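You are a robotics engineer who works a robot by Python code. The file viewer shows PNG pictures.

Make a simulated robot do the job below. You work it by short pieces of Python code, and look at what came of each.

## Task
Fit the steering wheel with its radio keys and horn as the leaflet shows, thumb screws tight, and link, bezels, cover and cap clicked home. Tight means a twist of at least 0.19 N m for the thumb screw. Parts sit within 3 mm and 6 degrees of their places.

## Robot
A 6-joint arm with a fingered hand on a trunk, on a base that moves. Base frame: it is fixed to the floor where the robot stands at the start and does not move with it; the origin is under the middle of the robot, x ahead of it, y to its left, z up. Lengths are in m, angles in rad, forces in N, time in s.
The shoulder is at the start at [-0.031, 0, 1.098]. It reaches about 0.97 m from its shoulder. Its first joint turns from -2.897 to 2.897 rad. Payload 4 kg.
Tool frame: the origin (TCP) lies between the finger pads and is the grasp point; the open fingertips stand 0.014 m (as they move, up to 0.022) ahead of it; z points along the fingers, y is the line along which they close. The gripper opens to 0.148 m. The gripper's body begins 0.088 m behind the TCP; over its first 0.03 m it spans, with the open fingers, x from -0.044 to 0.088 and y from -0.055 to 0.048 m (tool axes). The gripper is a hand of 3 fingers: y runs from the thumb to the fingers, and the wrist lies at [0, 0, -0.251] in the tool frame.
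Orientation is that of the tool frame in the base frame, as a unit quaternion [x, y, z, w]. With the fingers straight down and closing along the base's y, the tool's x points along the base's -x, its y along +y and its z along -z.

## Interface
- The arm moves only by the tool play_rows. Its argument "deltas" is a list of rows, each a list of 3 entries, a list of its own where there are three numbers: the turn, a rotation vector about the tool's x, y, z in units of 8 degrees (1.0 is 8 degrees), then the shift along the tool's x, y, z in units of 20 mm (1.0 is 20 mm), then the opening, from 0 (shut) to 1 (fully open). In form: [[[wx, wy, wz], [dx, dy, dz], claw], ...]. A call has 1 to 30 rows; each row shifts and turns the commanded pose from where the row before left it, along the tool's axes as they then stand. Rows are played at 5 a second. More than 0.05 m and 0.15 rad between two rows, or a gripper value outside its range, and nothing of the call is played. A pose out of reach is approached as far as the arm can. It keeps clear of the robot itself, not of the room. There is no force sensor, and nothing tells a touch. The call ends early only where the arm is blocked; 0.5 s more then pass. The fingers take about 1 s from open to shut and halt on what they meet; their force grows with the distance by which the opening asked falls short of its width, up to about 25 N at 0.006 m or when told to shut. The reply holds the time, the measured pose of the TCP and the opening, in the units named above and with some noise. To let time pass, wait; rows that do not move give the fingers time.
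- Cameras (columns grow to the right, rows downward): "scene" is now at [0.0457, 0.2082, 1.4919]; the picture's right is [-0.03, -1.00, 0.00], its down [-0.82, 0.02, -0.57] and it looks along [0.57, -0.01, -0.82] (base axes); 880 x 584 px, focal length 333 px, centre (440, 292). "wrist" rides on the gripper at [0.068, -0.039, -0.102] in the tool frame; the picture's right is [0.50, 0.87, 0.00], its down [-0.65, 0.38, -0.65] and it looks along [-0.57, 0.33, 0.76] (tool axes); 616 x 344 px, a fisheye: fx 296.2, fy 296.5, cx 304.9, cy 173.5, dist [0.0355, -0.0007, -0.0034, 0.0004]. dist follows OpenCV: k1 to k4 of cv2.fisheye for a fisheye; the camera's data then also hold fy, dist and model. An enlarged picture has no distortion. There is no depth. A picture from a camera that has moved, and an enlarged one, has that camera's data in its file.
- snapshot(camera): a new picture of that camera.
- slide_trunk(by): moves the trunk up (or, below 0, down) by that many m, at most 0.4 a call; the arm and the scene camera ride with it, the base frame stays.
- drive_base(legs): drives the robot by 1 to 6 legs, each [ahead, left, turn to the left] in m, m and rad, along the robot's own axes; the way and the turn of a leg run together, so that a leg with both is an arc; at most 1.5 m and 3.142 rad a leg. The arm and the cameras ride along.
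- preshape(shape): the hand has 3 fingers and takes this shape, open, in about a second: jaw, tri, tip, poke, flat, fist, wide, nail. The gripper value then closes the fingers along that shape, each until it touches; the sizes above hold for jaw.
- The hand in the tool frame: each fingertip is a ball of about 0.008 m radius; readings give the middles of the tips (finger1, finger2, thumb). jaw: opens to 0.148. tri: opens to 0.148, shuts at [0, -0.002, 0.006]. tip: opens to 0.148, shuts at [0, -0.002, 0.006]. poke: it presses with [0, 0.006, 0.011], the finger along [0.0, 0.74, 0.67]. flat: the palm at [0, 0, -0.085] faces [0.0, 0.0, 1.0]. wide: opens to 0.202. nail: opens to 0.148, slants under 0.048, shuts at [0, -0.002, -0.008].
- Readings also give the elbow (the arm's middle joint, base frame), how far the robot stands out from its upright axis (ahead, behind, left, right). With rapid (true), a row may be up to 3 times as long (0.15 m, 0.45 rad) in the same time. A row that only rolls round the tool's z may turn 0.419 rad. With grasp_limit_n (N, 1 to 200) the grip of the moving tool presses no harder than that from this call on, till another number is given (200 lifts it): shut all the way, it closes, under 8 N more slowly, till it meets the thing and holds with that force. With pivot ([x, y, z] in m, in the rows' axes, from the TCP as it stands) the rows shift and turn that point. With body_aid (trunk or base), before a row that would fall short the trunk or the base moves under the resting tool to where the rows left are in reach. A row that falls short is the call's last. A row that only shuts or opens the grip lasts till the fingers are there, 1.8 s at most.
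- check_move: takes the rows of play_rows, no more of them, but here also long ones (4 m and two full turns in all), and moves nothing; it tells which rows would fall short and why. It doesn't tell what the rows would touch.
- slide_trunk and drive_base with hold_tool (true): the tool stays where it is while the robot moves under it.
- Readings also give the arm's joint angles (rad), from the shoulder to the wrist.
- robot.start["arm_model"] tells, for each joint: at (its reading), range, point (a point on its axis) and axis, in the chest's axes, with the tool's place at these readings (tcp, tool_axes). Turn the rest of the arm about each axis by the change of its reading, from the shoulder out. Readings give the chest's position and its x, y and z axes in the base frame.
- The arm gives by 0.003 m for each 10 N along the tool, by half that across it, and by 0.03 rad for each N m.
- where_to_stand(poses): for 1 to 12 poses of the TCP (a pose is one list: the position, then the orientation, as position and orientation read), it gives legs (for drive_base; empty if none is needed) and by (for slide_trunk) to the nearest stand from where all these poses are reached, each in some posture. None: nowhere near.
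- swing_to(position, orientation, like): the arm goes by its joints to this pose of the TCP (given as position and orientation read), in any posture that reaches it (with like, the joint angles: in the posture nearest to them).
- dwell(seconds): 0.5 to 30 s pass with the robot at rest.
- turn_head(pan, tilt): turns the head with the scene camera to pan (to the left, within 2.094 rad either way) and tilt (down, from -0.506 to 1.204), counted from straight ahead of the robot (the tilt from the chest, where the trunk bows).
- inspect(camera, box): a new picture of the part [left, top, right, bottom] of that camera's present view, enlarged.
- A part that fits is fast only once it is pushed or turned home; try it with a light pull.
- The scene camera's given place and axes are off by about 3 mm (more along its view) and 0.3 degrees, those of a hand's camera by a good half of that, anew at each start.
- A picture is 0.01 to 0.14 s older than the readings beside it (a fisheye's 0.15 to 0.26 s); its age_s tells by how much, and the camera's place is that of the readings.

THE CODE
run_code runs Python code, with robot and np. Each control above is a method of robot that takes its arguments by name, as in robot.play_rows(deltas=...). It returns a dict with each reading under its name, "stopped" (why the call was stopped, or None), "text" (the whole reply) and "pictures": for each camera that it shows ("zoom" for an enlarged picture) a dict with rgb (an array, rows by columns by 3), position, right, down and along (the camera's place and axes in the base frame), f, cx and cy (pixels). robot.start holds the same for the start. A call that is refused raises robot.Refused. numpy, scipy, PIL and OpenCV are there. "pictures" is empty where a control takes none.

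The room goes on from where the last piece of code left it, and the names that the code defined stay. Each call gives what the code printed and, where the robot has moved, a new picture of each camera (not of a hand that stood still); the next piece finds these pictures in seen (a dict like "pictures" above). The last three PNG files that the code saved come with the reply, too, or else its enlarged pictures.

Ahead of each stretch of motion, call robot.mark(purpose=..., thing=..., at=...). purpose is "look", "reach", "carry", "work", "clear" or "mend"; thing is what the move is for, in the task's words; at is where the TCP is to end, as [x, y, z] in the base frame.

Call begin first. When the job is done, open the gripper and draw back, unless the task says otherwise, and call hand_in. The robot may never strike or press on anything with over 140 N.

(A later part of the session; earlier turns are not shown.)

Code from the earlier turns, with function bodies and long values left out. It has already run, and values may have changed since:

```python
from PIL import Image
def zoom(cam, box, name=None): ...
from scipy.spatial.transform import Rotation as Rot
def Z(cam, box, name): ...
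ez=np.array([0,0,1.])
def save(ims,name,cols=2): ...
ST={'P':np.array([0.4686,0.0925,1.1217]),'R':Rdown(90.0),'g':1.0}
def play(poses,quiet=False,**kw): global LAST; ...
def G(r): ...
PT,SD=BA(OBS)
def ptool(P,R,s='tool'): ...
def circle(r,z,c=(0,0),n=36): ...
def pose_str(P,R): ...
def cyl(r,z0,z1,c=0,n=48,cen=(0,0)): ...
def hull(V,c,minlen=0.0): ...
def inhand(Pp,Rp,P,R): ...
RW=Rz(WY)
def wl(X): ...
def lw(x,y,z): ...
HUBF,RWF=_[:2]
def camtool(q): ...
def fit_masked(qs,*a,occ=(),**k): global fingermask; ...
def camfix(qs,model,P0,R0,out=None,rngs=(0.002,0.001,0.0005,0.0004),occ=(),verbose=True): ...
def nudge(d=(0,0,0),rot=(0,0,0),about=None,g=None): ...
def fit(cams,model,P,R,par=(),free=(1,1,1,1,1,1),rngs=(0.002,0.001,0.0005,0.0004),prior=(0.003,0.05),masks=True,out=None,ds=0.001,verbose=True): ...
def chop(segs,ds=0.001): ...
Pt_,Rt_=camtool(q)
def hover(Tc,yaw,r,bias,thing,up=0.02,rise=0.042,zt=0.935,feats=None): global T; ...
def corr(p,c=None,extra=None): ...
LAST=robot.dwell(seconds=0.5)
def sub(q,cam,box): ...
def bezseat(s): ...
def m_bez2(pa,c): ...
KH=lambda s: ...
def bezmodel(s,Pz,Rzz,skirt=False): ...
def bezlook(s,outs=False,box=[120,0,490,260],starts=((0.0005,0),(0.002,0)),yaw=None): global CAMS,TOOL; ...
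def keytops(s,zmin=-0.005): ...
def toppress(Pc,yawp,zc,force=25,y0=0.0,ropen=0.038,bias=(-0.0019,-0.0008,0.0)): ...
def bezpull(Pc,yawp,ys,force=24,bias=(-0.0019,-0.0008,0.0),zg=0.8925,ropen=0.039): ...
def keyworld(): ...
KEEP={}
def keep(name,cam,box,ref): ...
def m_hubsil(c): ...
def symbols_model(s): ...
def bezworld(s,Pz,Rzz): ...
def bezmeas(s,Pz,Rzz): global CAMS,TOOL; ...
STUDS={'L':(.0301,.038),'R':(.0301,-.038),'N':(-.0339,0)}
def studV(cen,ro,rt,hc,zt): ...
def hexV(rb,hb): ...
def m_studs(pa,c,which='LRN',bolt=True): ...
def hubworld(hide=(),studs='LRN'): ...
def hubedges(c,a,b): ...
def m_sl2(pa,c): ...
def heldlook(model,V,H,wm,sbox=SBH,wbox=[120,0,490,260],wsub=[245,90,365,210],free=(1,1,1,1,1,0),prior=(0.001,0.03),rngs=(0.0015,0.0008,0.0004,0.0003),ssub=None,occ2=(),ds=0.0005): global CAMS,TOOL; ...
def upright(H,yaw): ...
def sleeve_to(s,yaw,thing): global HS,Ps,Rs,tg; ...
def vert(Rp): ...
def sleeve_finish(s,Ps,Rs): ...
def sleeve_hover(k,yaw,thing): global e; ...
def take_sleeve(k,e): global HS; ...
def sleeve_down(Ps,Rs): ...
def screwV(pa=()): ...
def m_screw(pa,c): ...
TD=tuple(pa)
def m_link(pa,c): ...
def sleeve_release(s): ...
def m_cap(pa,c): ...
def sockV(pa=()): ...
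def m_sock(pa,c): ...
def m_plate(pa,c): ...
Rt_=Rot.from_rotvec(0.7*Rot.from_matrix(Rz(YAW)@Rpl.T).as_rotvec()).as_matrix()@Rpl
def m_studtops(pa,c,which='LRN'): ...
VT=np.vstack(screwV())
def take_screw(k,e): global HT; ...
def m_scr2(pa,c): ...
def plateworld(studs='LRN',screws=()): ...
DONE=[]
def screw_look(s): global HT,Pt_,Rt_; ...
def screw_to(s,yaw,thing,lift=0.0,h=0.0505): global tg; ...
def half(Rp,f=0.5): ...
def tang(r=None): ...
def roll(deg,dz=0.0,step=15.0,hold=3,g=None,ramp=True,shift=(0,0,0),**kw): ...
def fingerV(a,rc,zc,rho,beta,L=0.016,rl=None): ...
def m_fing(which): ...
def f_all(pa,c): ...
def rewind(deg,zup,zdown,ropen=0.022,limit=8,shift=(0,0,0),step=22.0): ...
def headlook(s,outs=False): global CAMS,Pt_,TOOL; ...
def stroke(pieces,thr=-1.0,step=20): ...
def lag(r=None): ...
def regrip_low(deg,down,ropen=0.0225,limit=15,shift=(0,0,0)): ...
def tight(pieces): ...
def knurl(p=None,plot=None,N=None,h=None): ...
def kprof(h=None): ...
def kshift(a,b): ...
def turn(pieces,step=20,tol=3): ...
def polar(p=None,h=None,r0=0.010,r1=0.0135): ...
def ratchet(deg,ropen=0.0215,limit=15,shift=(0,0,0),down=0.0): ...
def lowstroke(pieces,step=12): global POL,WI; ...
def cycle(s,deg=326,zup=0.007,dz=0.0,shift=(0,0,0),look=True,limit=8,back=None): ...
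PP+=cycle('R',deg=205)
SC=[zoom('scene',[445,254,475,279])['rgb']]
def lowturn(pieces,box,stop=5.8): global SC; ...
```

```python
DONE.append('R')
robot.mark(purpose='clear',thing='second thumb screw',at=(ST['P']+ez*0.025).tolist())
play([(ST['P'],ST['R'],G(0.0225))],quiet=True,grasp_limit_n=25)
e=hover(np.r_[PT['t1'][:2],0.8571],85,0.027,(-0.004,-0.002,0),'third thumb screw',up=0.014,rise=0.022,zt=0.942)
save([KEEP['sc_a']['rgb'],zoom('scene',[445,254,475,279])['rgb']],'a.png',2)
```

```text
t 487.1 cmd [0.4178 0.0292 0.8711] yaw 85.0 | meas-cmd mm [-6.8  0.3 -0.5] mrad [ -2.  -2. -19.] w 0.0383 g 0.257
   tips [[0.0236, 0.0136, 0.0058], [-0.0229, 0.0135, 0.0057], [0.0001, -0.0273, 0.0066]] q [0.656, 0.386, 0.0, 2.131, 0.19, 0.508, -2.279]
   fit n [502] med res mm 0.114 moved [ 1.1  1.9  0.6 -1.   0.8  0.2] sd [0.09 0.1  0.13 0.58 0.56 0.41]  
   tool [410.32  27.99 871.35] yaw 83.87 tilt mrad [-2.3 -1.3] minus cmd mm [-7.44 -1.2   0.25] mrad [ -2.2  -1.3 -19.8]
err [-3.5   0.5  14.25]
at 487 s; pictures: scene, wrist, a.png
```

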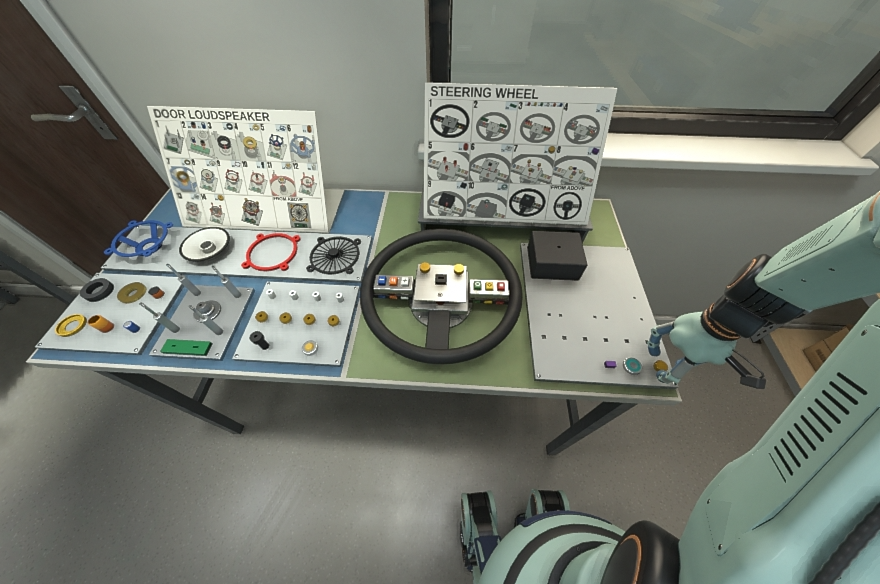

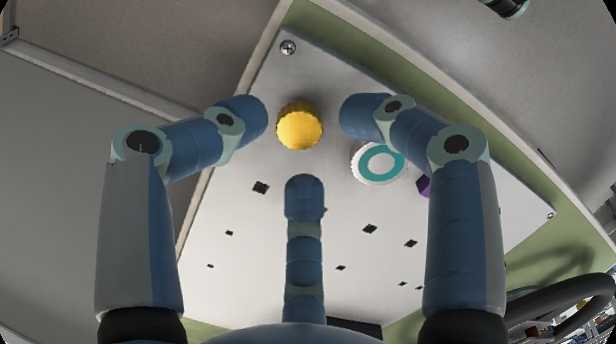

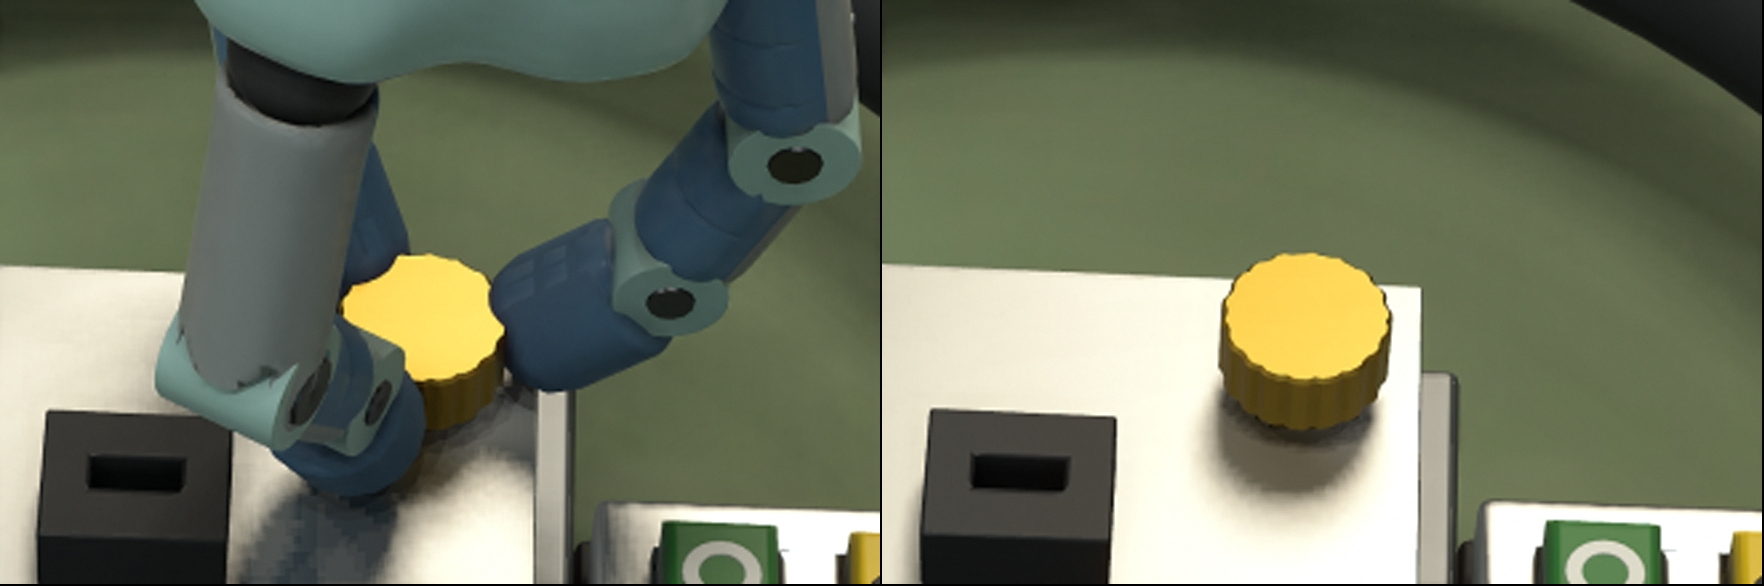

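```python
take_screw('t1',e)
```

```text
t 489.6 cmd [0.4212 0.0284 0.8577] yaw 85.0 | meas-cmd mm [-4.2  1.7  0.2] mrad [ -2.  -2. -19.] w 0.0202 g 0
   tips [[0.0141, 0.0079, 0.0063], [-0.0149, 0.0087, 0.0056], [-0.0006, -0.0187, 0.0049]] q [0.648, 0.421, 0.0, 2.124, 0.199, 0.48, -2.281]
t 490.1 cmd [0.4212 0.0284 0.8577] yaw 85.0 | meas-cmd mm [-4.2  1.7  0.2] mrad [ -2.  -2. -19.] w 0.0206 g 0
   tips [[0.0147, 0.008, 0.0065], [-0.0149, 0.0087, 0.0056], [-0.0006, -0.0187, 0.0049]] q [0.648, 0.421, 0.0, 2.124, 0.199, 0.478, -2.281]
   fit n [271] med res mm 0.085 moved [ 1.7  1.8 -0.5 -1.1  1.1 -0.3] sd [0.11 0.13 0.18 0.64 0.65 0.56]  
   tool [413.69  28.03 857.81] yaw 83.89 tilt mrad [-3.1 -1.5] minus cmd mm [-7.52 -0.36  0.16] mrad [ -3.1  -1.5 -19.3]
err [-0.14  0.83  0.71]
   fit n [135] med res mm 0.153 moved [ 0.1 -0.4  0.   0.   0.   0. ] sd [0.05 0.07]  
P [413.81  27.65 848.36] yaw 0.00  z-axis lean (along ex,ey) deg [0. 0.]
in hand [-0.14 -0.34  9.45]
at 490 s; pictures: scene, wrist, c.png
```

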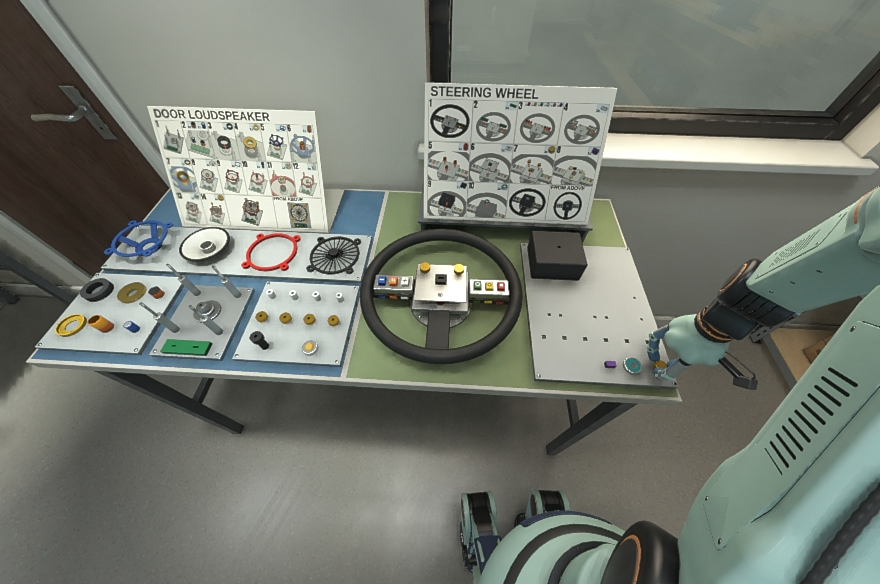

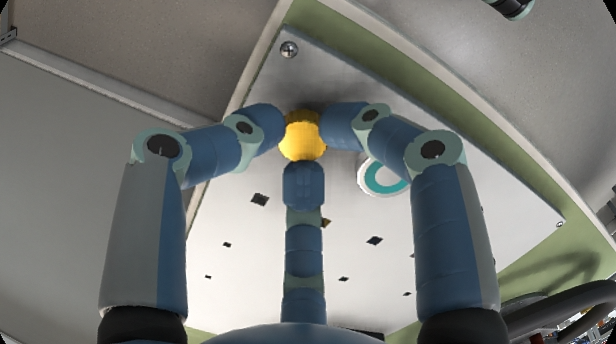

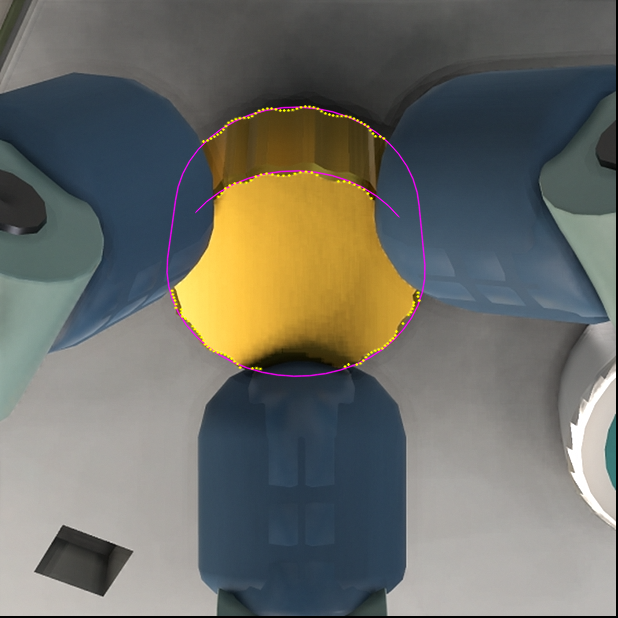

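```python
import time
robot.mark(purpose='carry',thing='third thumb screw',at=lw(*STUDS['N'],0.054).tolist())
w0=zoom('wrist',[265,95,345,175])
play([nudge((0,0,0.001)),nudge((0,0,0.003)),nudge((0,0,0.003))],quiet=True)
w1=zoom('wrist',[265,95,345,175]); time.sleep(1.5); w2=zoom('wrist',[265,95,345,175])
import cv2
def shift(a,b,box=(200,60,420,260)):
    g=lambda p: cv2.cvtColor(p['rgb'],cv2.COLOR_RGB2GRAY).astype(np.float32)[box[1]:box[3],box[0]:box[2]]
    return np.round(cv2.phaseCorrelate(g(a),g(b),cv2.createHanningWindow((box[2]-box[0],box[3]-box[1]),cv2.CV_32F))[0],2)
print(shift(w0,w1),shift(w1,w2)); save([w0['rgb'],w1['rgb'],w2['rgb']],'a.png',3)
```

```text
[-0.86 -1.07] [ 0.48 -0.01]
at 491 s; pictures: scene, wrist, a.png
```

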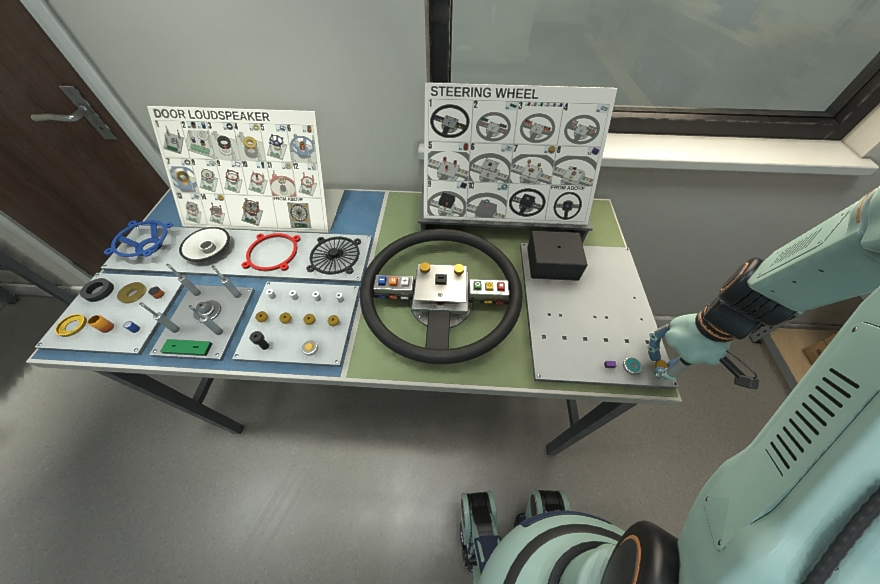

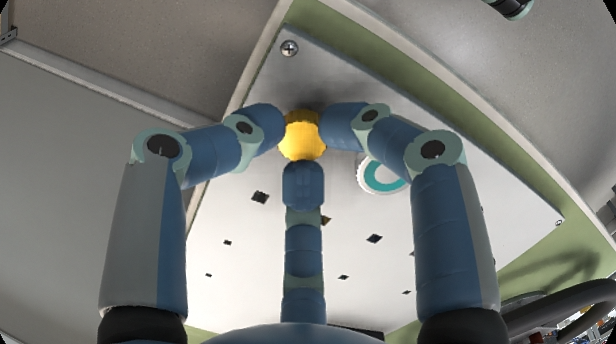

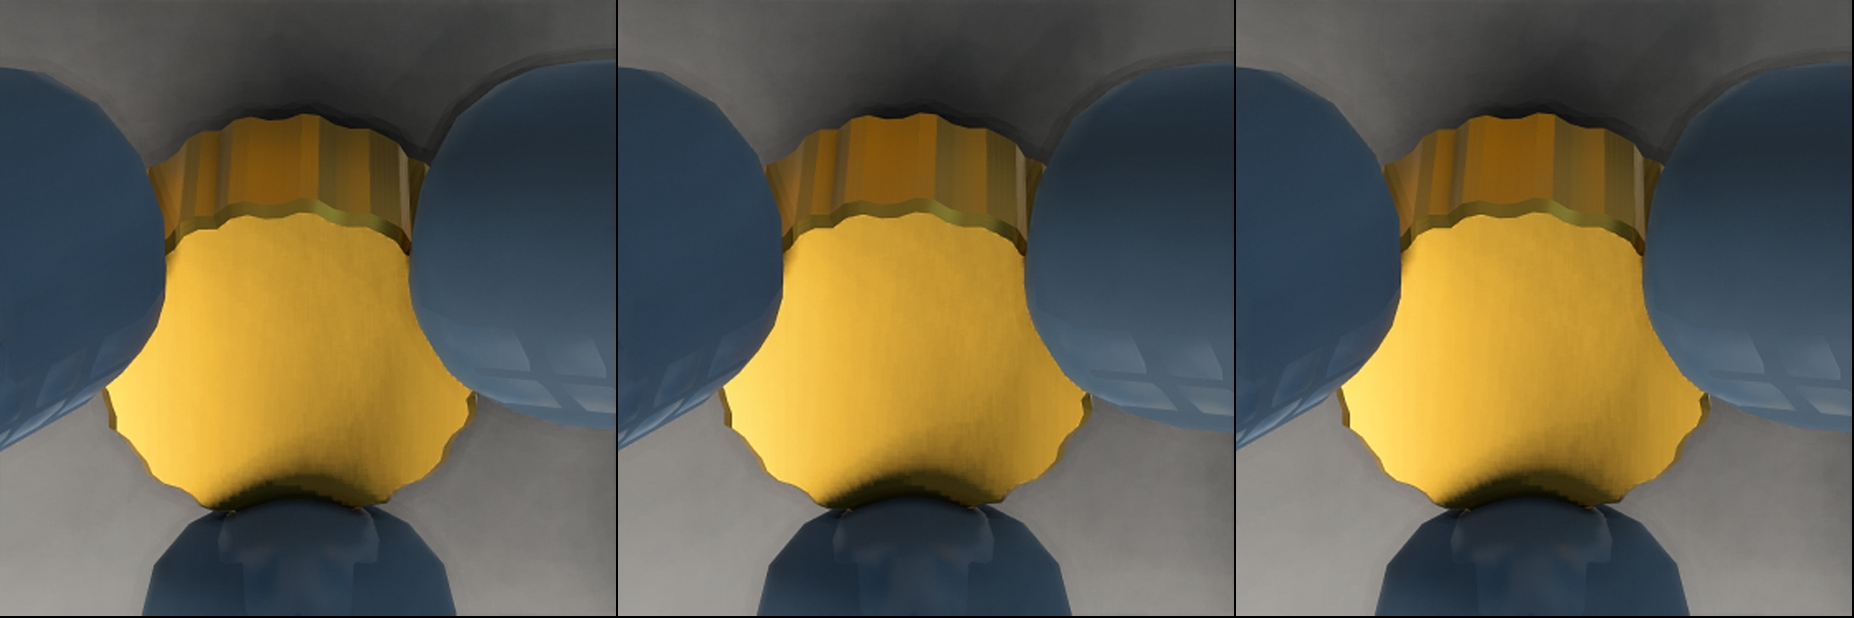

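```python
screw_to('N',186.5,'third thumb screw',lift=0.022)
```

```text
t 496.1 cmd [0.5666 0.4774 0.9332] yaw -173.5 | meas-cmd mm [ 1.1 -0.1  2.6] mrad [  4.   0. -14.] w 0.0181 g 0.0
   tips [[0.011, 0.0045, 0.0039], [-0.0117, 0.0062, 0.0042], [0.0006, -0.0147, 0.0042]] q [-0.396, 0.454, 0.0, 1.7, -0.075, 0.841, -2.801]
   fit n [421] med res mm 0.101 moved [-1.3  0.7  0.2 -2.9 -4.1 -1.8] sd [0.08 0.07 0.07 0.46 0.48 0.46]  
   tool [567.35 475.68 935.63] yaw -174.19 tilt mrad [7.6 1.4] minus cmd mm [ 0.72 -1.68  2.39] mrad [  5.5   4.1 -12.1]
   fit n [573] med res mm 0.149 moved [-0.3  0.7  0.3 -0.1 -0.3 -0.4] sd [0.23 0.28 0.22 0.33 0.36 0.28]  
   fit n [20, 75] med res mm 0.128 moved [-1.3  1.2 -0.1 -6.  31.5  0. ] sd [ 0.07  0.13  0.11 15.49  8.83]  
   part P [566.4  477.14 926.13] yaw 101.90  z-axis lean (along ex,ey) deg [2.03 0.21] wheel frame [-32.94   0.87  52.84] in hand [-1.48  0.79  9.52]
tip off [0.22 0.8  6.55]
at 496 s; pictures: scene, wrist, a.png, b.png, c.png
```

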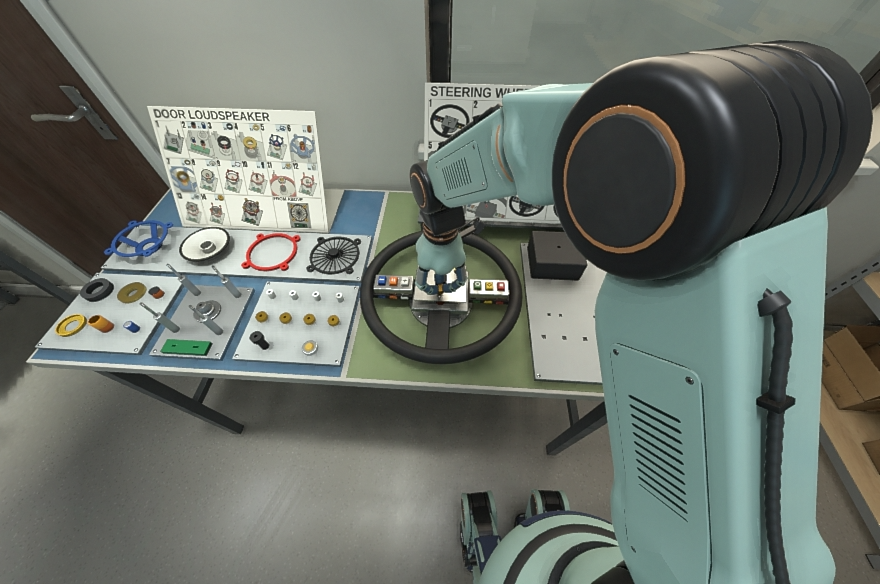

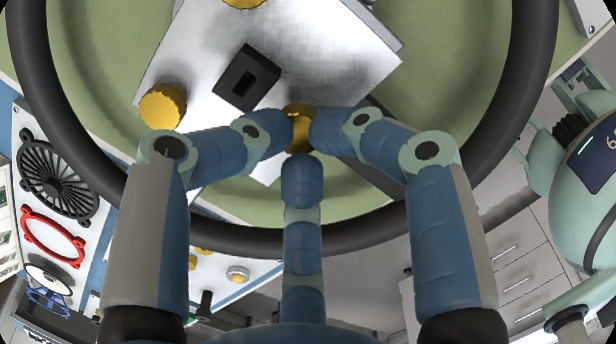

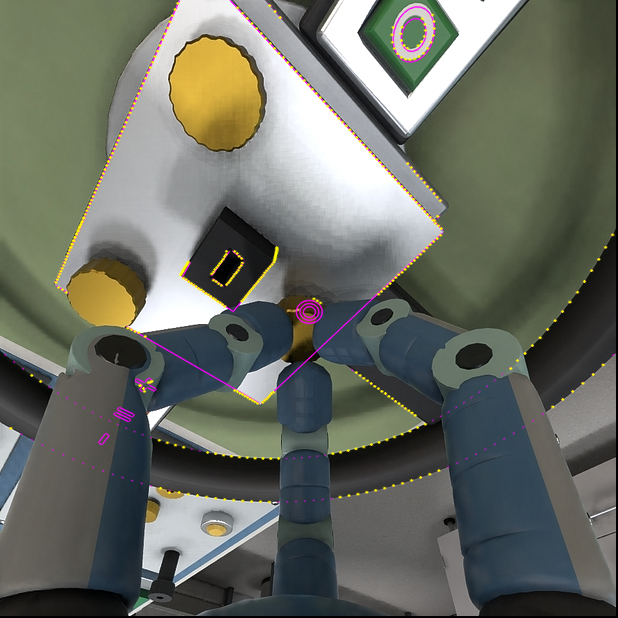

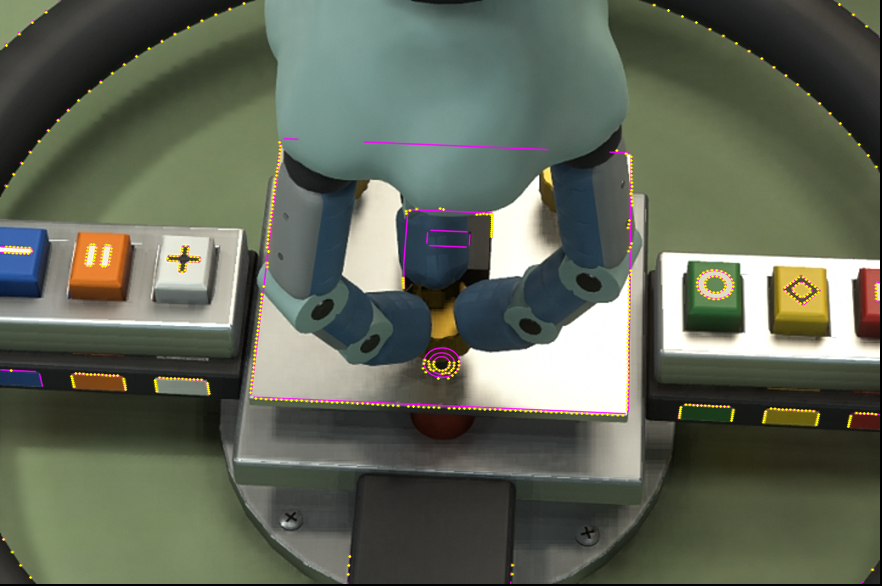

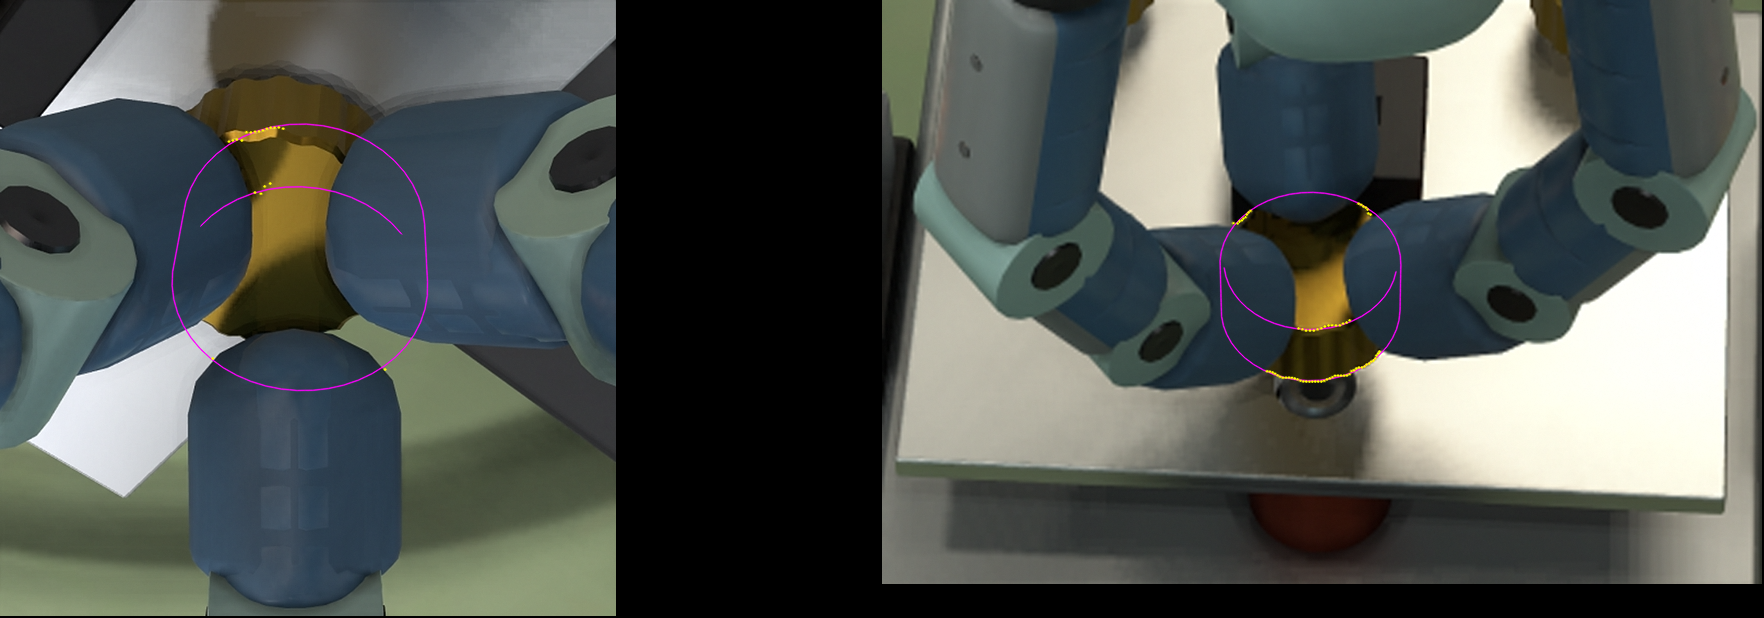

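```python
a=Z('scene',[426,276,456,301],'a'); b=Z('wrist',[262,88,342,168],'b')
qw,qs=CAMS
print(wl(TOOL[0])*1e3, LAST['text'])
```

```text
[-31.875   -0.5017  62.3402] time_s: 496.1
position: [0.5677, 0.4773, 0.9358]
orientation: [0.741, -0.671, -0.001, -0.003]
width: 0.0181
shape: jaw
fingertips: [[0.011, 0.0045, 0.0039], [-0.0117, 0.0062, 0.0042], [0.0006, -0.0147, 0.0042]]
joint angles: [-0.396, 0.454, 0.0, 1.7, -0.075, 0.841, -2.801]
elbow: [0.3107, 0.3554, 1.3858]
joints allow a turn about the tool's z of: [5.76, -0.175]
trunk travel left (down, up): [-0.25, 0.067]
robot x, y, heading: [0.1098, 0.2793, -0.003]
stands out: [0.524, 0.293, 0.336, 0.26]
chest position: [0.0486, 0.2804, 1.1029]
chest axes: [[0.988, 0.0, -0.1541], [0.0, 1.0, 0.0001], [0.1541, -0.0001, 0.988]]
head pan, tilt: [-0.026, 0.963]
at 496 s; pictures: a.png, b.png
```

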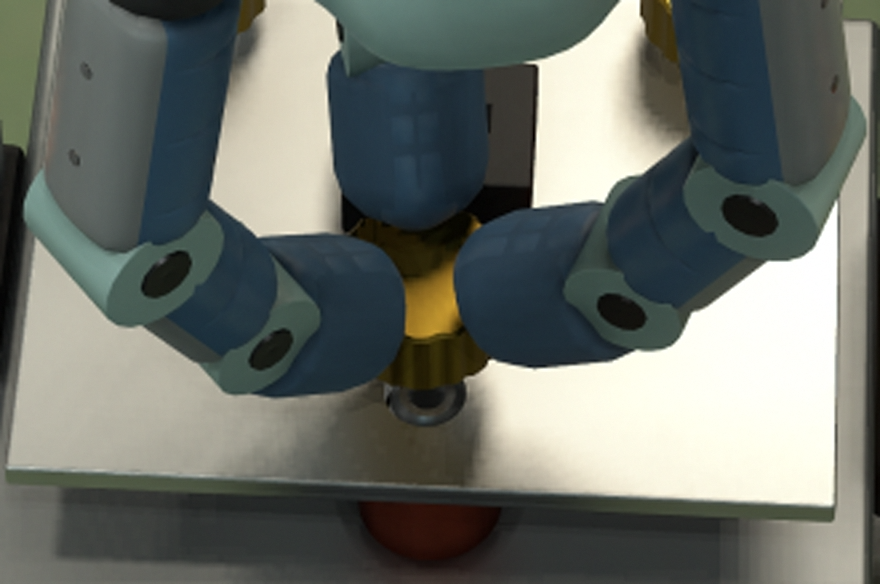

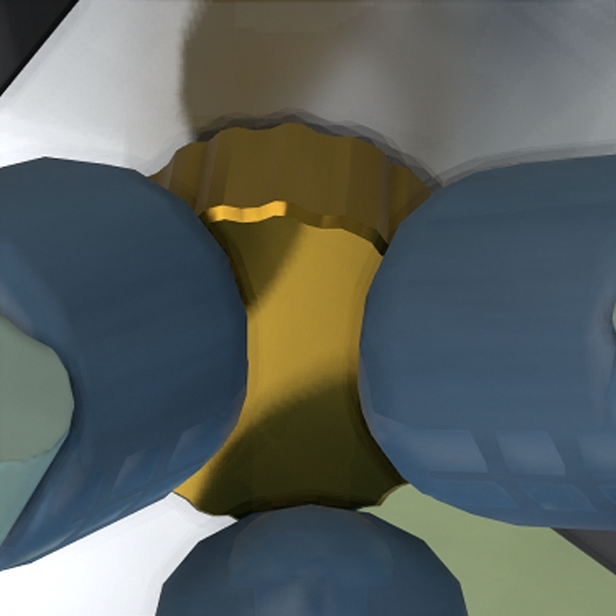

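```python
best=[]
for z0 in (0.046,0.048):
    P0=lw(-0.0285,0.001,z0)
    Pp,Rp,res=fit_masked(CAMS,m_scr2,P0,np.eye(3),out='c.png',prior=(0.005,0.15),rngs=(0.003,0.002,0.001,0.0006,0.0004),free=(1,1,1,1,1,0),occ=(),ds=0.0004)
    print(pose_str(Pp,Rp),(wl(Pp)*1e3).round(2),'tip',(wl(Pp+Rp@[0,0,-0.0208])*1e3).round(2))
import inspect as _I
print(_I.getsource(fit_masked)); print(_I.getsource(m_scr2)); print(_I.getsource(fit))
```

```text
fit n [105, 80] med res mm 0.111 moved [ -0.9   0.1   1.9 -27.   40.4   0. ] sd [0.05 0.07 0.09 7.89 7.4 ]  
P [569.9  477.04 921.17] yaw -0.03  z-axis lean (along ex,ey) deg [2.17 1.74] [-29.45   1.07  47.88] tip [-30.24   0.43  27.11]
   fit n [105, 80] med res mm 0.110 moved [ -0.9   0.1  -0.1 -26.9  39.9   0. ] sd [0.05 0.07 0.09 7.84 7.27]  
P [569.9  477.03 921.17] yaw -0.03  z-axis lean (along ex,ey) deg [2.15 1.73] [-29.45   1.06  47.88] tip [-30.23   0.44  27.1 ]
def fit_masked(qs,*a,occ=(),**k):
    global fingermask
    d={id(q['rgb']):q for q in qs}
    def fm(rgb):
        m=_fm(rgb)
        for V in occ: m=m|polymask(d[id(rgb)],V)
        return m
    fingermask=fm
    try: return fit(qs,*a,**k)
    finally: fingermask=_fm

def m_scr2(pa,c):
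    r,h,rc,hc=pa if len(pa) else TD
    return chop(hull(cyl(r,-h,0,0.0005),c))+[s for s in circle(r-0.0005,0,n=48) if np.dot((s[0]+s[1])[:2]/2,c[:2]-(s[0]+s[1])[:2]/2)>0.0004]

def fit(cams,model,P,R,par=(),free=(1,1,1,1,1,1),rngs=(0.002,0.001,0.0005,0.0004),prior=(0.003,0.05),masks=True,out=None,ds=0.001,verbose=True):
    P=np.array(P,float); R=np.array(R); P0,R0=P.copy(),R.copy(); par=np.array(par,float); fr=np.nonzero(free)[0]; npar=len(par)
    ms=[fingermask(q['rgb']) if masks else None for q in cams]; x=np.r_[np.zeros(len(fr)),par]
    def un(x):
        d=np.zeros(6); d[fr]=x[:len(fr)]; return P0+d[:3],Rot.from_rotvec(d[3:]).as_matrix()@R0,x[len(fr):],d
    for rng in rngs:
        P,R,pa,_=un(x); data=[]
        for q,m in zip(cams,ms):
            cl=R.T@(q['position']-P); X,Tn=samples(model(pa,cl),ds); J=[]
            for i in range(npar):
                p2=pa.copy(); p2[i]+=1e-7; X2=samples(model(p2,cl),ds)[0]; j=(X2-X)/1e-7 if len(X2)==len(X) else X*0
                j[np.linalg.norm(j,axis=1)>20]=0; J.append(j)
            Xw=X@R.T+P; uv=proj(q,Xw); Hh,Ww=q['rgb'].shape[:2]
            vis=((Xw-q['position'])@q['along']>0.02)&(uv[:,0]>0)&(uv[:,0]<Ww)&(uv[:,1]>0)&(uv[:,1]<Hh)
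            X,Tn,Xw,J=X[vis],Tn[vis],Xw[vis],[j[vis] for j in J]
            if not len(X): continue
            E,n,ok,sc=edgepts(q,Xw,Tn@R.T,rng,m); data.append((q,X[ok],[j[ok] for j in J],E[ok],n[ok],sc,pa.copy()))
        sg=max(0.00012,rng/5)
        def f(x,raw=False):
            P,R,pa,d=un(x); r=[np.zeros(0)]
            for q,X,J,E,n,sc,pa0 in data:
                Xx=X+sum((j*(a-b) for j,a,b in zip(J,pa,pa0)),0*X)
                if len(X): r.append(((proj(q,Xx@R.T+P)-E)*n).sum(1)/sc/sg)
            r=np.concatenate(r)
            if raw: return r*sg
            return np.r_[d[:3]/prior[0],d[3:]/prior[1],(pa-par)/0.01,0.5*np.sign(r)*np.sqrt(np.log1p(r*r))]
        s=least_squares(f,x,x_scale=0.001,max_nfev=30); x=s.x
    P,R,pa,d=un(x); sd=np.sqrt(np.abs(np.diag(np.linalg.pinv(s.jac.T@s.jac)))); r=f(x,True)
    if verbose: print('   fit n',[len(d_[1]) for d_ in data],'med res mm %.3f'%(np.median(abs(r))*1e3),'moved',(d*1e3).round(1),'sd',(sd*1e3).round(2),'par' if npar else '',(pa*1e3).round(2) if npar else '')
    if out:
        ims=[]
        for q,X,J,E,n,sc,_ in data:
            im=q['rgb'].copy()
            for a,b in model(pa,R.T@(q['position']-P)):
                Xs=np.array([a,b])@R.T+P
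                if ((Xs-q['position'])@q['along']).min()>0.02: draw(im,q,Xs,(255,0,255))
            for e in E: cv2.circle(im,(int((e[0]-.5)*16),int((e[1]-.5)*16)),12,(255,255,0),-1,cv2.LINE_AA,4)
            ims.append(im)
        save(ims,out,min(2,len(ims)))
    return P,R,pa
at 496 s; pictures: c.png
```

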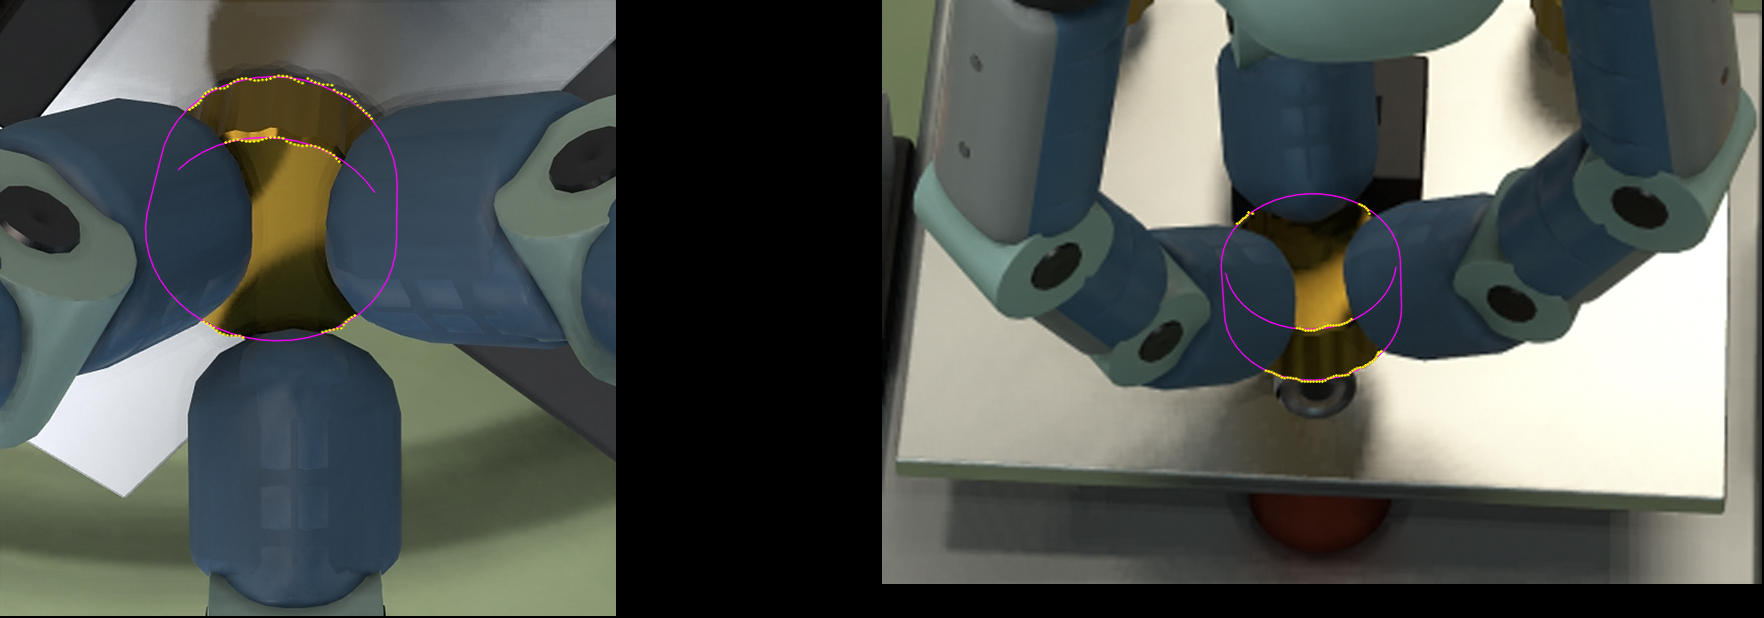

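```python
robot.mark(purpose='mend',thing='third thumb screw',at=lw(-0.0302,0.0004,0.0555).tolist())
sh=np.array([0.0029,0.0012,-0.0036])
ps=[nudge(tuple(sh*[u,u,v]),g=G(r)) for u,v,r in ((0.2,0.25,0.0134),(0.45,0.5,0.015),(0.7,0.75,0.0166),(0.9,1,0.0182),(1,1,0.0198),(1,1,0.0198),(1,1,0.0198))]
play(ps,grasp_limit_n=8)
def freelook(P0,R0=np.eye(3),s='N'):
    global CAMS,TOOL,Pt_,Rt_,HT
    wm=plateworld(screws=DONE); occ=[VT+P0]
    qw,=camfix([corr(zoom('wrist',[120,0,490,260]))],wm,HUBF,RWF,occ=occ,rngs=(0.003,0.002,0.001,0.0005,0.0004),verbose=False); P,R=camtool(qw); ptool(P,R)
    qs,=camfix([corr(zoom('scene',[385,245,495,325]))],wm,HUBF,RWF,occ=occ,rngs=(0.0015,0.0008,0.0004),verbose=False)
    CAMS=[sub(qw,'wrist',[245,90,365,210]),sub(qs,'scene',[423,274,458,304])]; TOOL=(P,R)
    Pt_,Rt_,_=fit_masked(CAMS,m_scr2,P0,R0,out='c.png',prior=(0.005,0.15),rngs=(0.003,0.002,0.001,0.0006,0.0004),free=(1,1,1,1,1,0),occ=(),ds=0.0004)
    HT=inhand(Pt_,Rt_,P,R)
    print(pose_str(Pt_,Rt_),'head',(wl(Pt_)*1e3).round(2),'tip',(wl(Pt_+Rt_@[0,0,-0.022])*1e3).round(2),'TCP',(wl(P)*1e3).round(2),'in hand',(HT[0]*1e3).round(2))
freelook(lw(-0.0302,0.0004,0.0479))
```

```text
t 497.9 cmd [0.5696 0.4783 0.9296] yaw -173.5 | meas-cmd mm [ 0.5 -1.2  0.1] mrad [  4.   3. -14.] w 0.0234 g 0.159
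   tips [[0.0183, 0.0101, 0.0053], [-0.0183, 0.0095, 0.0056], [0.0003, -0.0195, 0.0048]] q [-0.393, 0.468, 0.0, 1.691, -0.075, 0.838, -2.801]
   tool [569.96 476.06 930.18] yaw -174.22 tilt mrad [6.  2.3] minus cmd mm [ 0.34 -2.25  0.54] mrad [  3.9   5.  -12.6]
   fit n [59, 118] med res mm 0.173 moved [-2.   0.1  1.4 21.7 57.8  0. ] sd [ 0.07  0.05  0.08 11.27  9.79]  
P [567.07 476.53 922.6 ] yaw 0.04  z-axis lean (along ex,ey) deg [ 3.41 -0.96] head [-32.23   0.31  49.3 ] tip [-33.54   0.68  27.34] TCP [-29.31   0.1   56.88] in hand [-0.71  2.82  7.59]
at 498 s; pictures: scene, wrist, c.png
```

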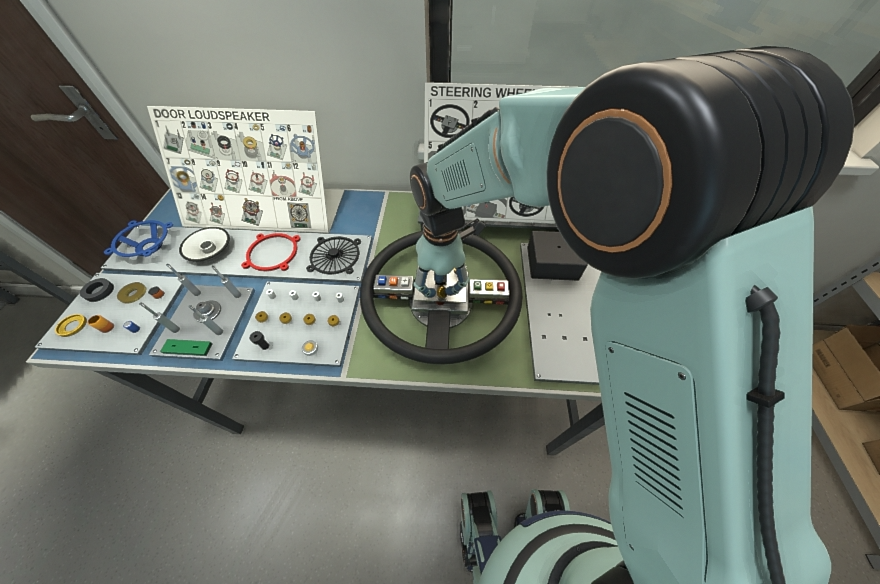

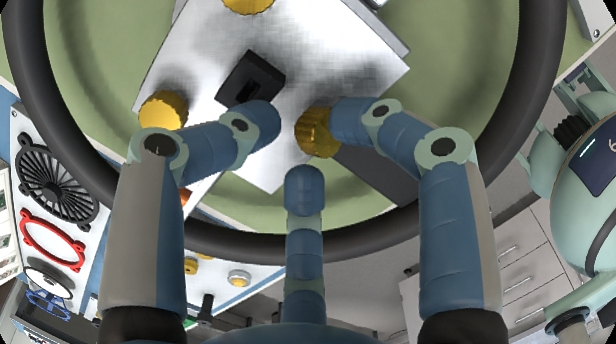

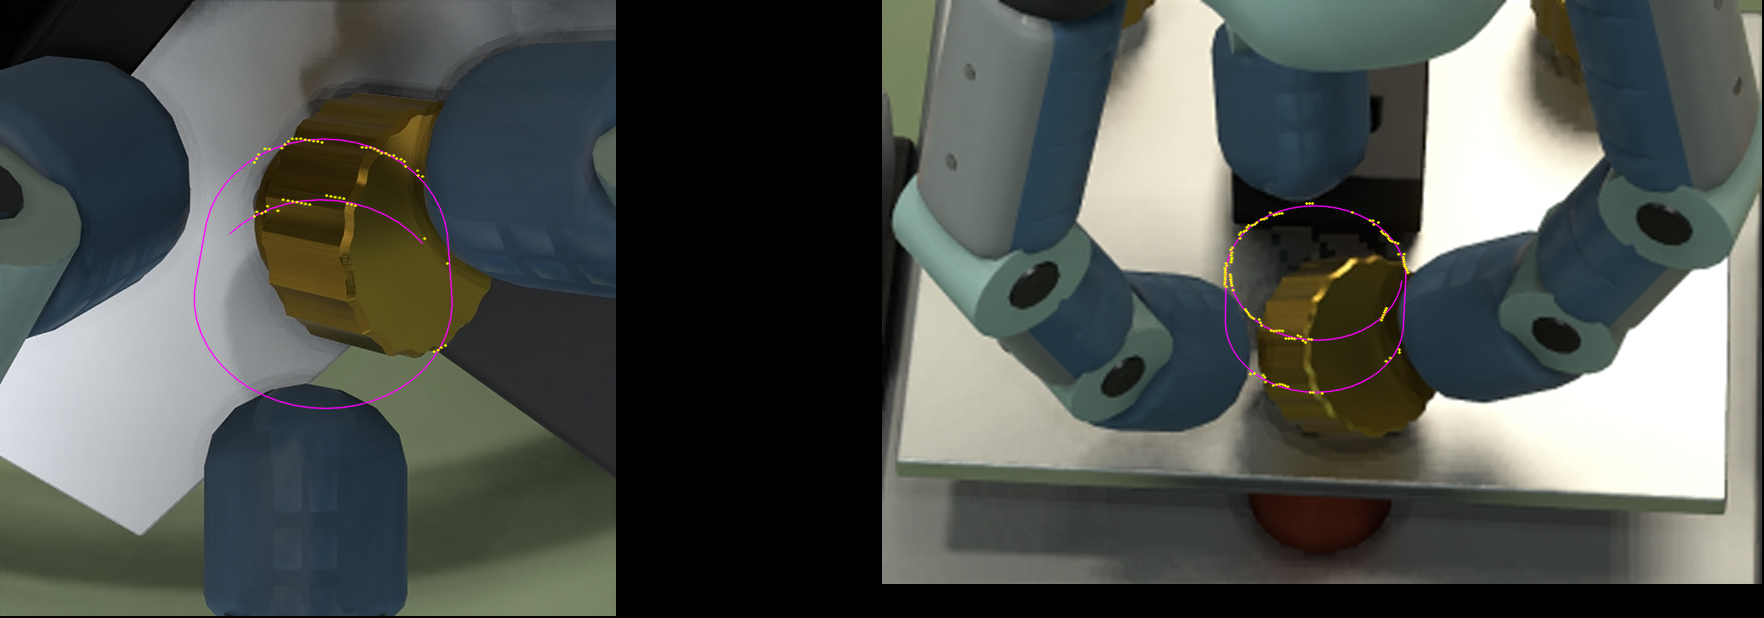

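```python
def m_scr3(pa,c):
    r,h,rc,hc=TD
    head=cyl(r,-h,0,0.0005); S=chop(hull(head,c))
    if c[2]>0: S+=circle(r-0.0005,0,n=48)
    return S
def Rlean(lean,az):
    a=np.radians(az); return Rot.from_rotvec(RW@np.array([-np.sin(a),np.cos(a),0])*np.radians(lean)).as_matrix()
out=[]
for az in (-120,-135,-150):
    R0=Rlean(52,az); P0=lw(-0.031,0.001,0.027)+R0@[0,0,0.022]
    Pp,Rp,_=fit_masked(CAMS,m_scr3,P0,R0,out='c.png',prior=(0.01,0.4),rngs=(0.004,0.003,0.002,0.001,0.0006,0.0004),free=(1,1,1,1,1,0),occ=(),ds=0.0004)
    ax=RW.T@Rp[:,2]; print((wl(Pp)*1e3).round(2),'lean',np.degrees(np.arccos(ax[2])).round(1),'az',np.degrees(np.arctan2(ax[1],ax[0])).round(1),'tip',(wl(Pp+Rp@[0,0,-0.022])*1e3).round(2)); out.append((Pp,Rp))
Z('scene',[426,280,456,305],'a'); Z('wrist',[272,88,362,178],'b')
```

```text
fit n [134, 169] med res mm 0.110 moved [   1.1    1.    -1.6  204.4 -653.9    0. ] sd [ 0.04  0.04  0.07  8.08 10.28]  
[-38.68 -12.94  38.92] lean 85.3 az -128.8 tip [-24.94   4.15  37.1 ]
   fit n [153, 141] med res mm 0.158 moved [  -1.9    3.2   -2.3 -362.9 -338.5    0. ] sd [0.04 0.05 0.06 7.43 6.77]  
[-45.42  -8.25  38.29] lean 58.5 az -154.7 tip [-28.45  -0.24  26.8 ]
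   fit n [127, 149] med res mm 0.156 moved [   0.7    1.1   -1.8  -77.6 -119.3    0. ] sd [0.04 0.05 0.06 9.67 5.37]  
[-45.38  -6.47  38.75] lean 56.6 az -154.9 tip [-28.75   1.34  26.64]
at 498 s; pictures: c.png, a.png, b.png
```

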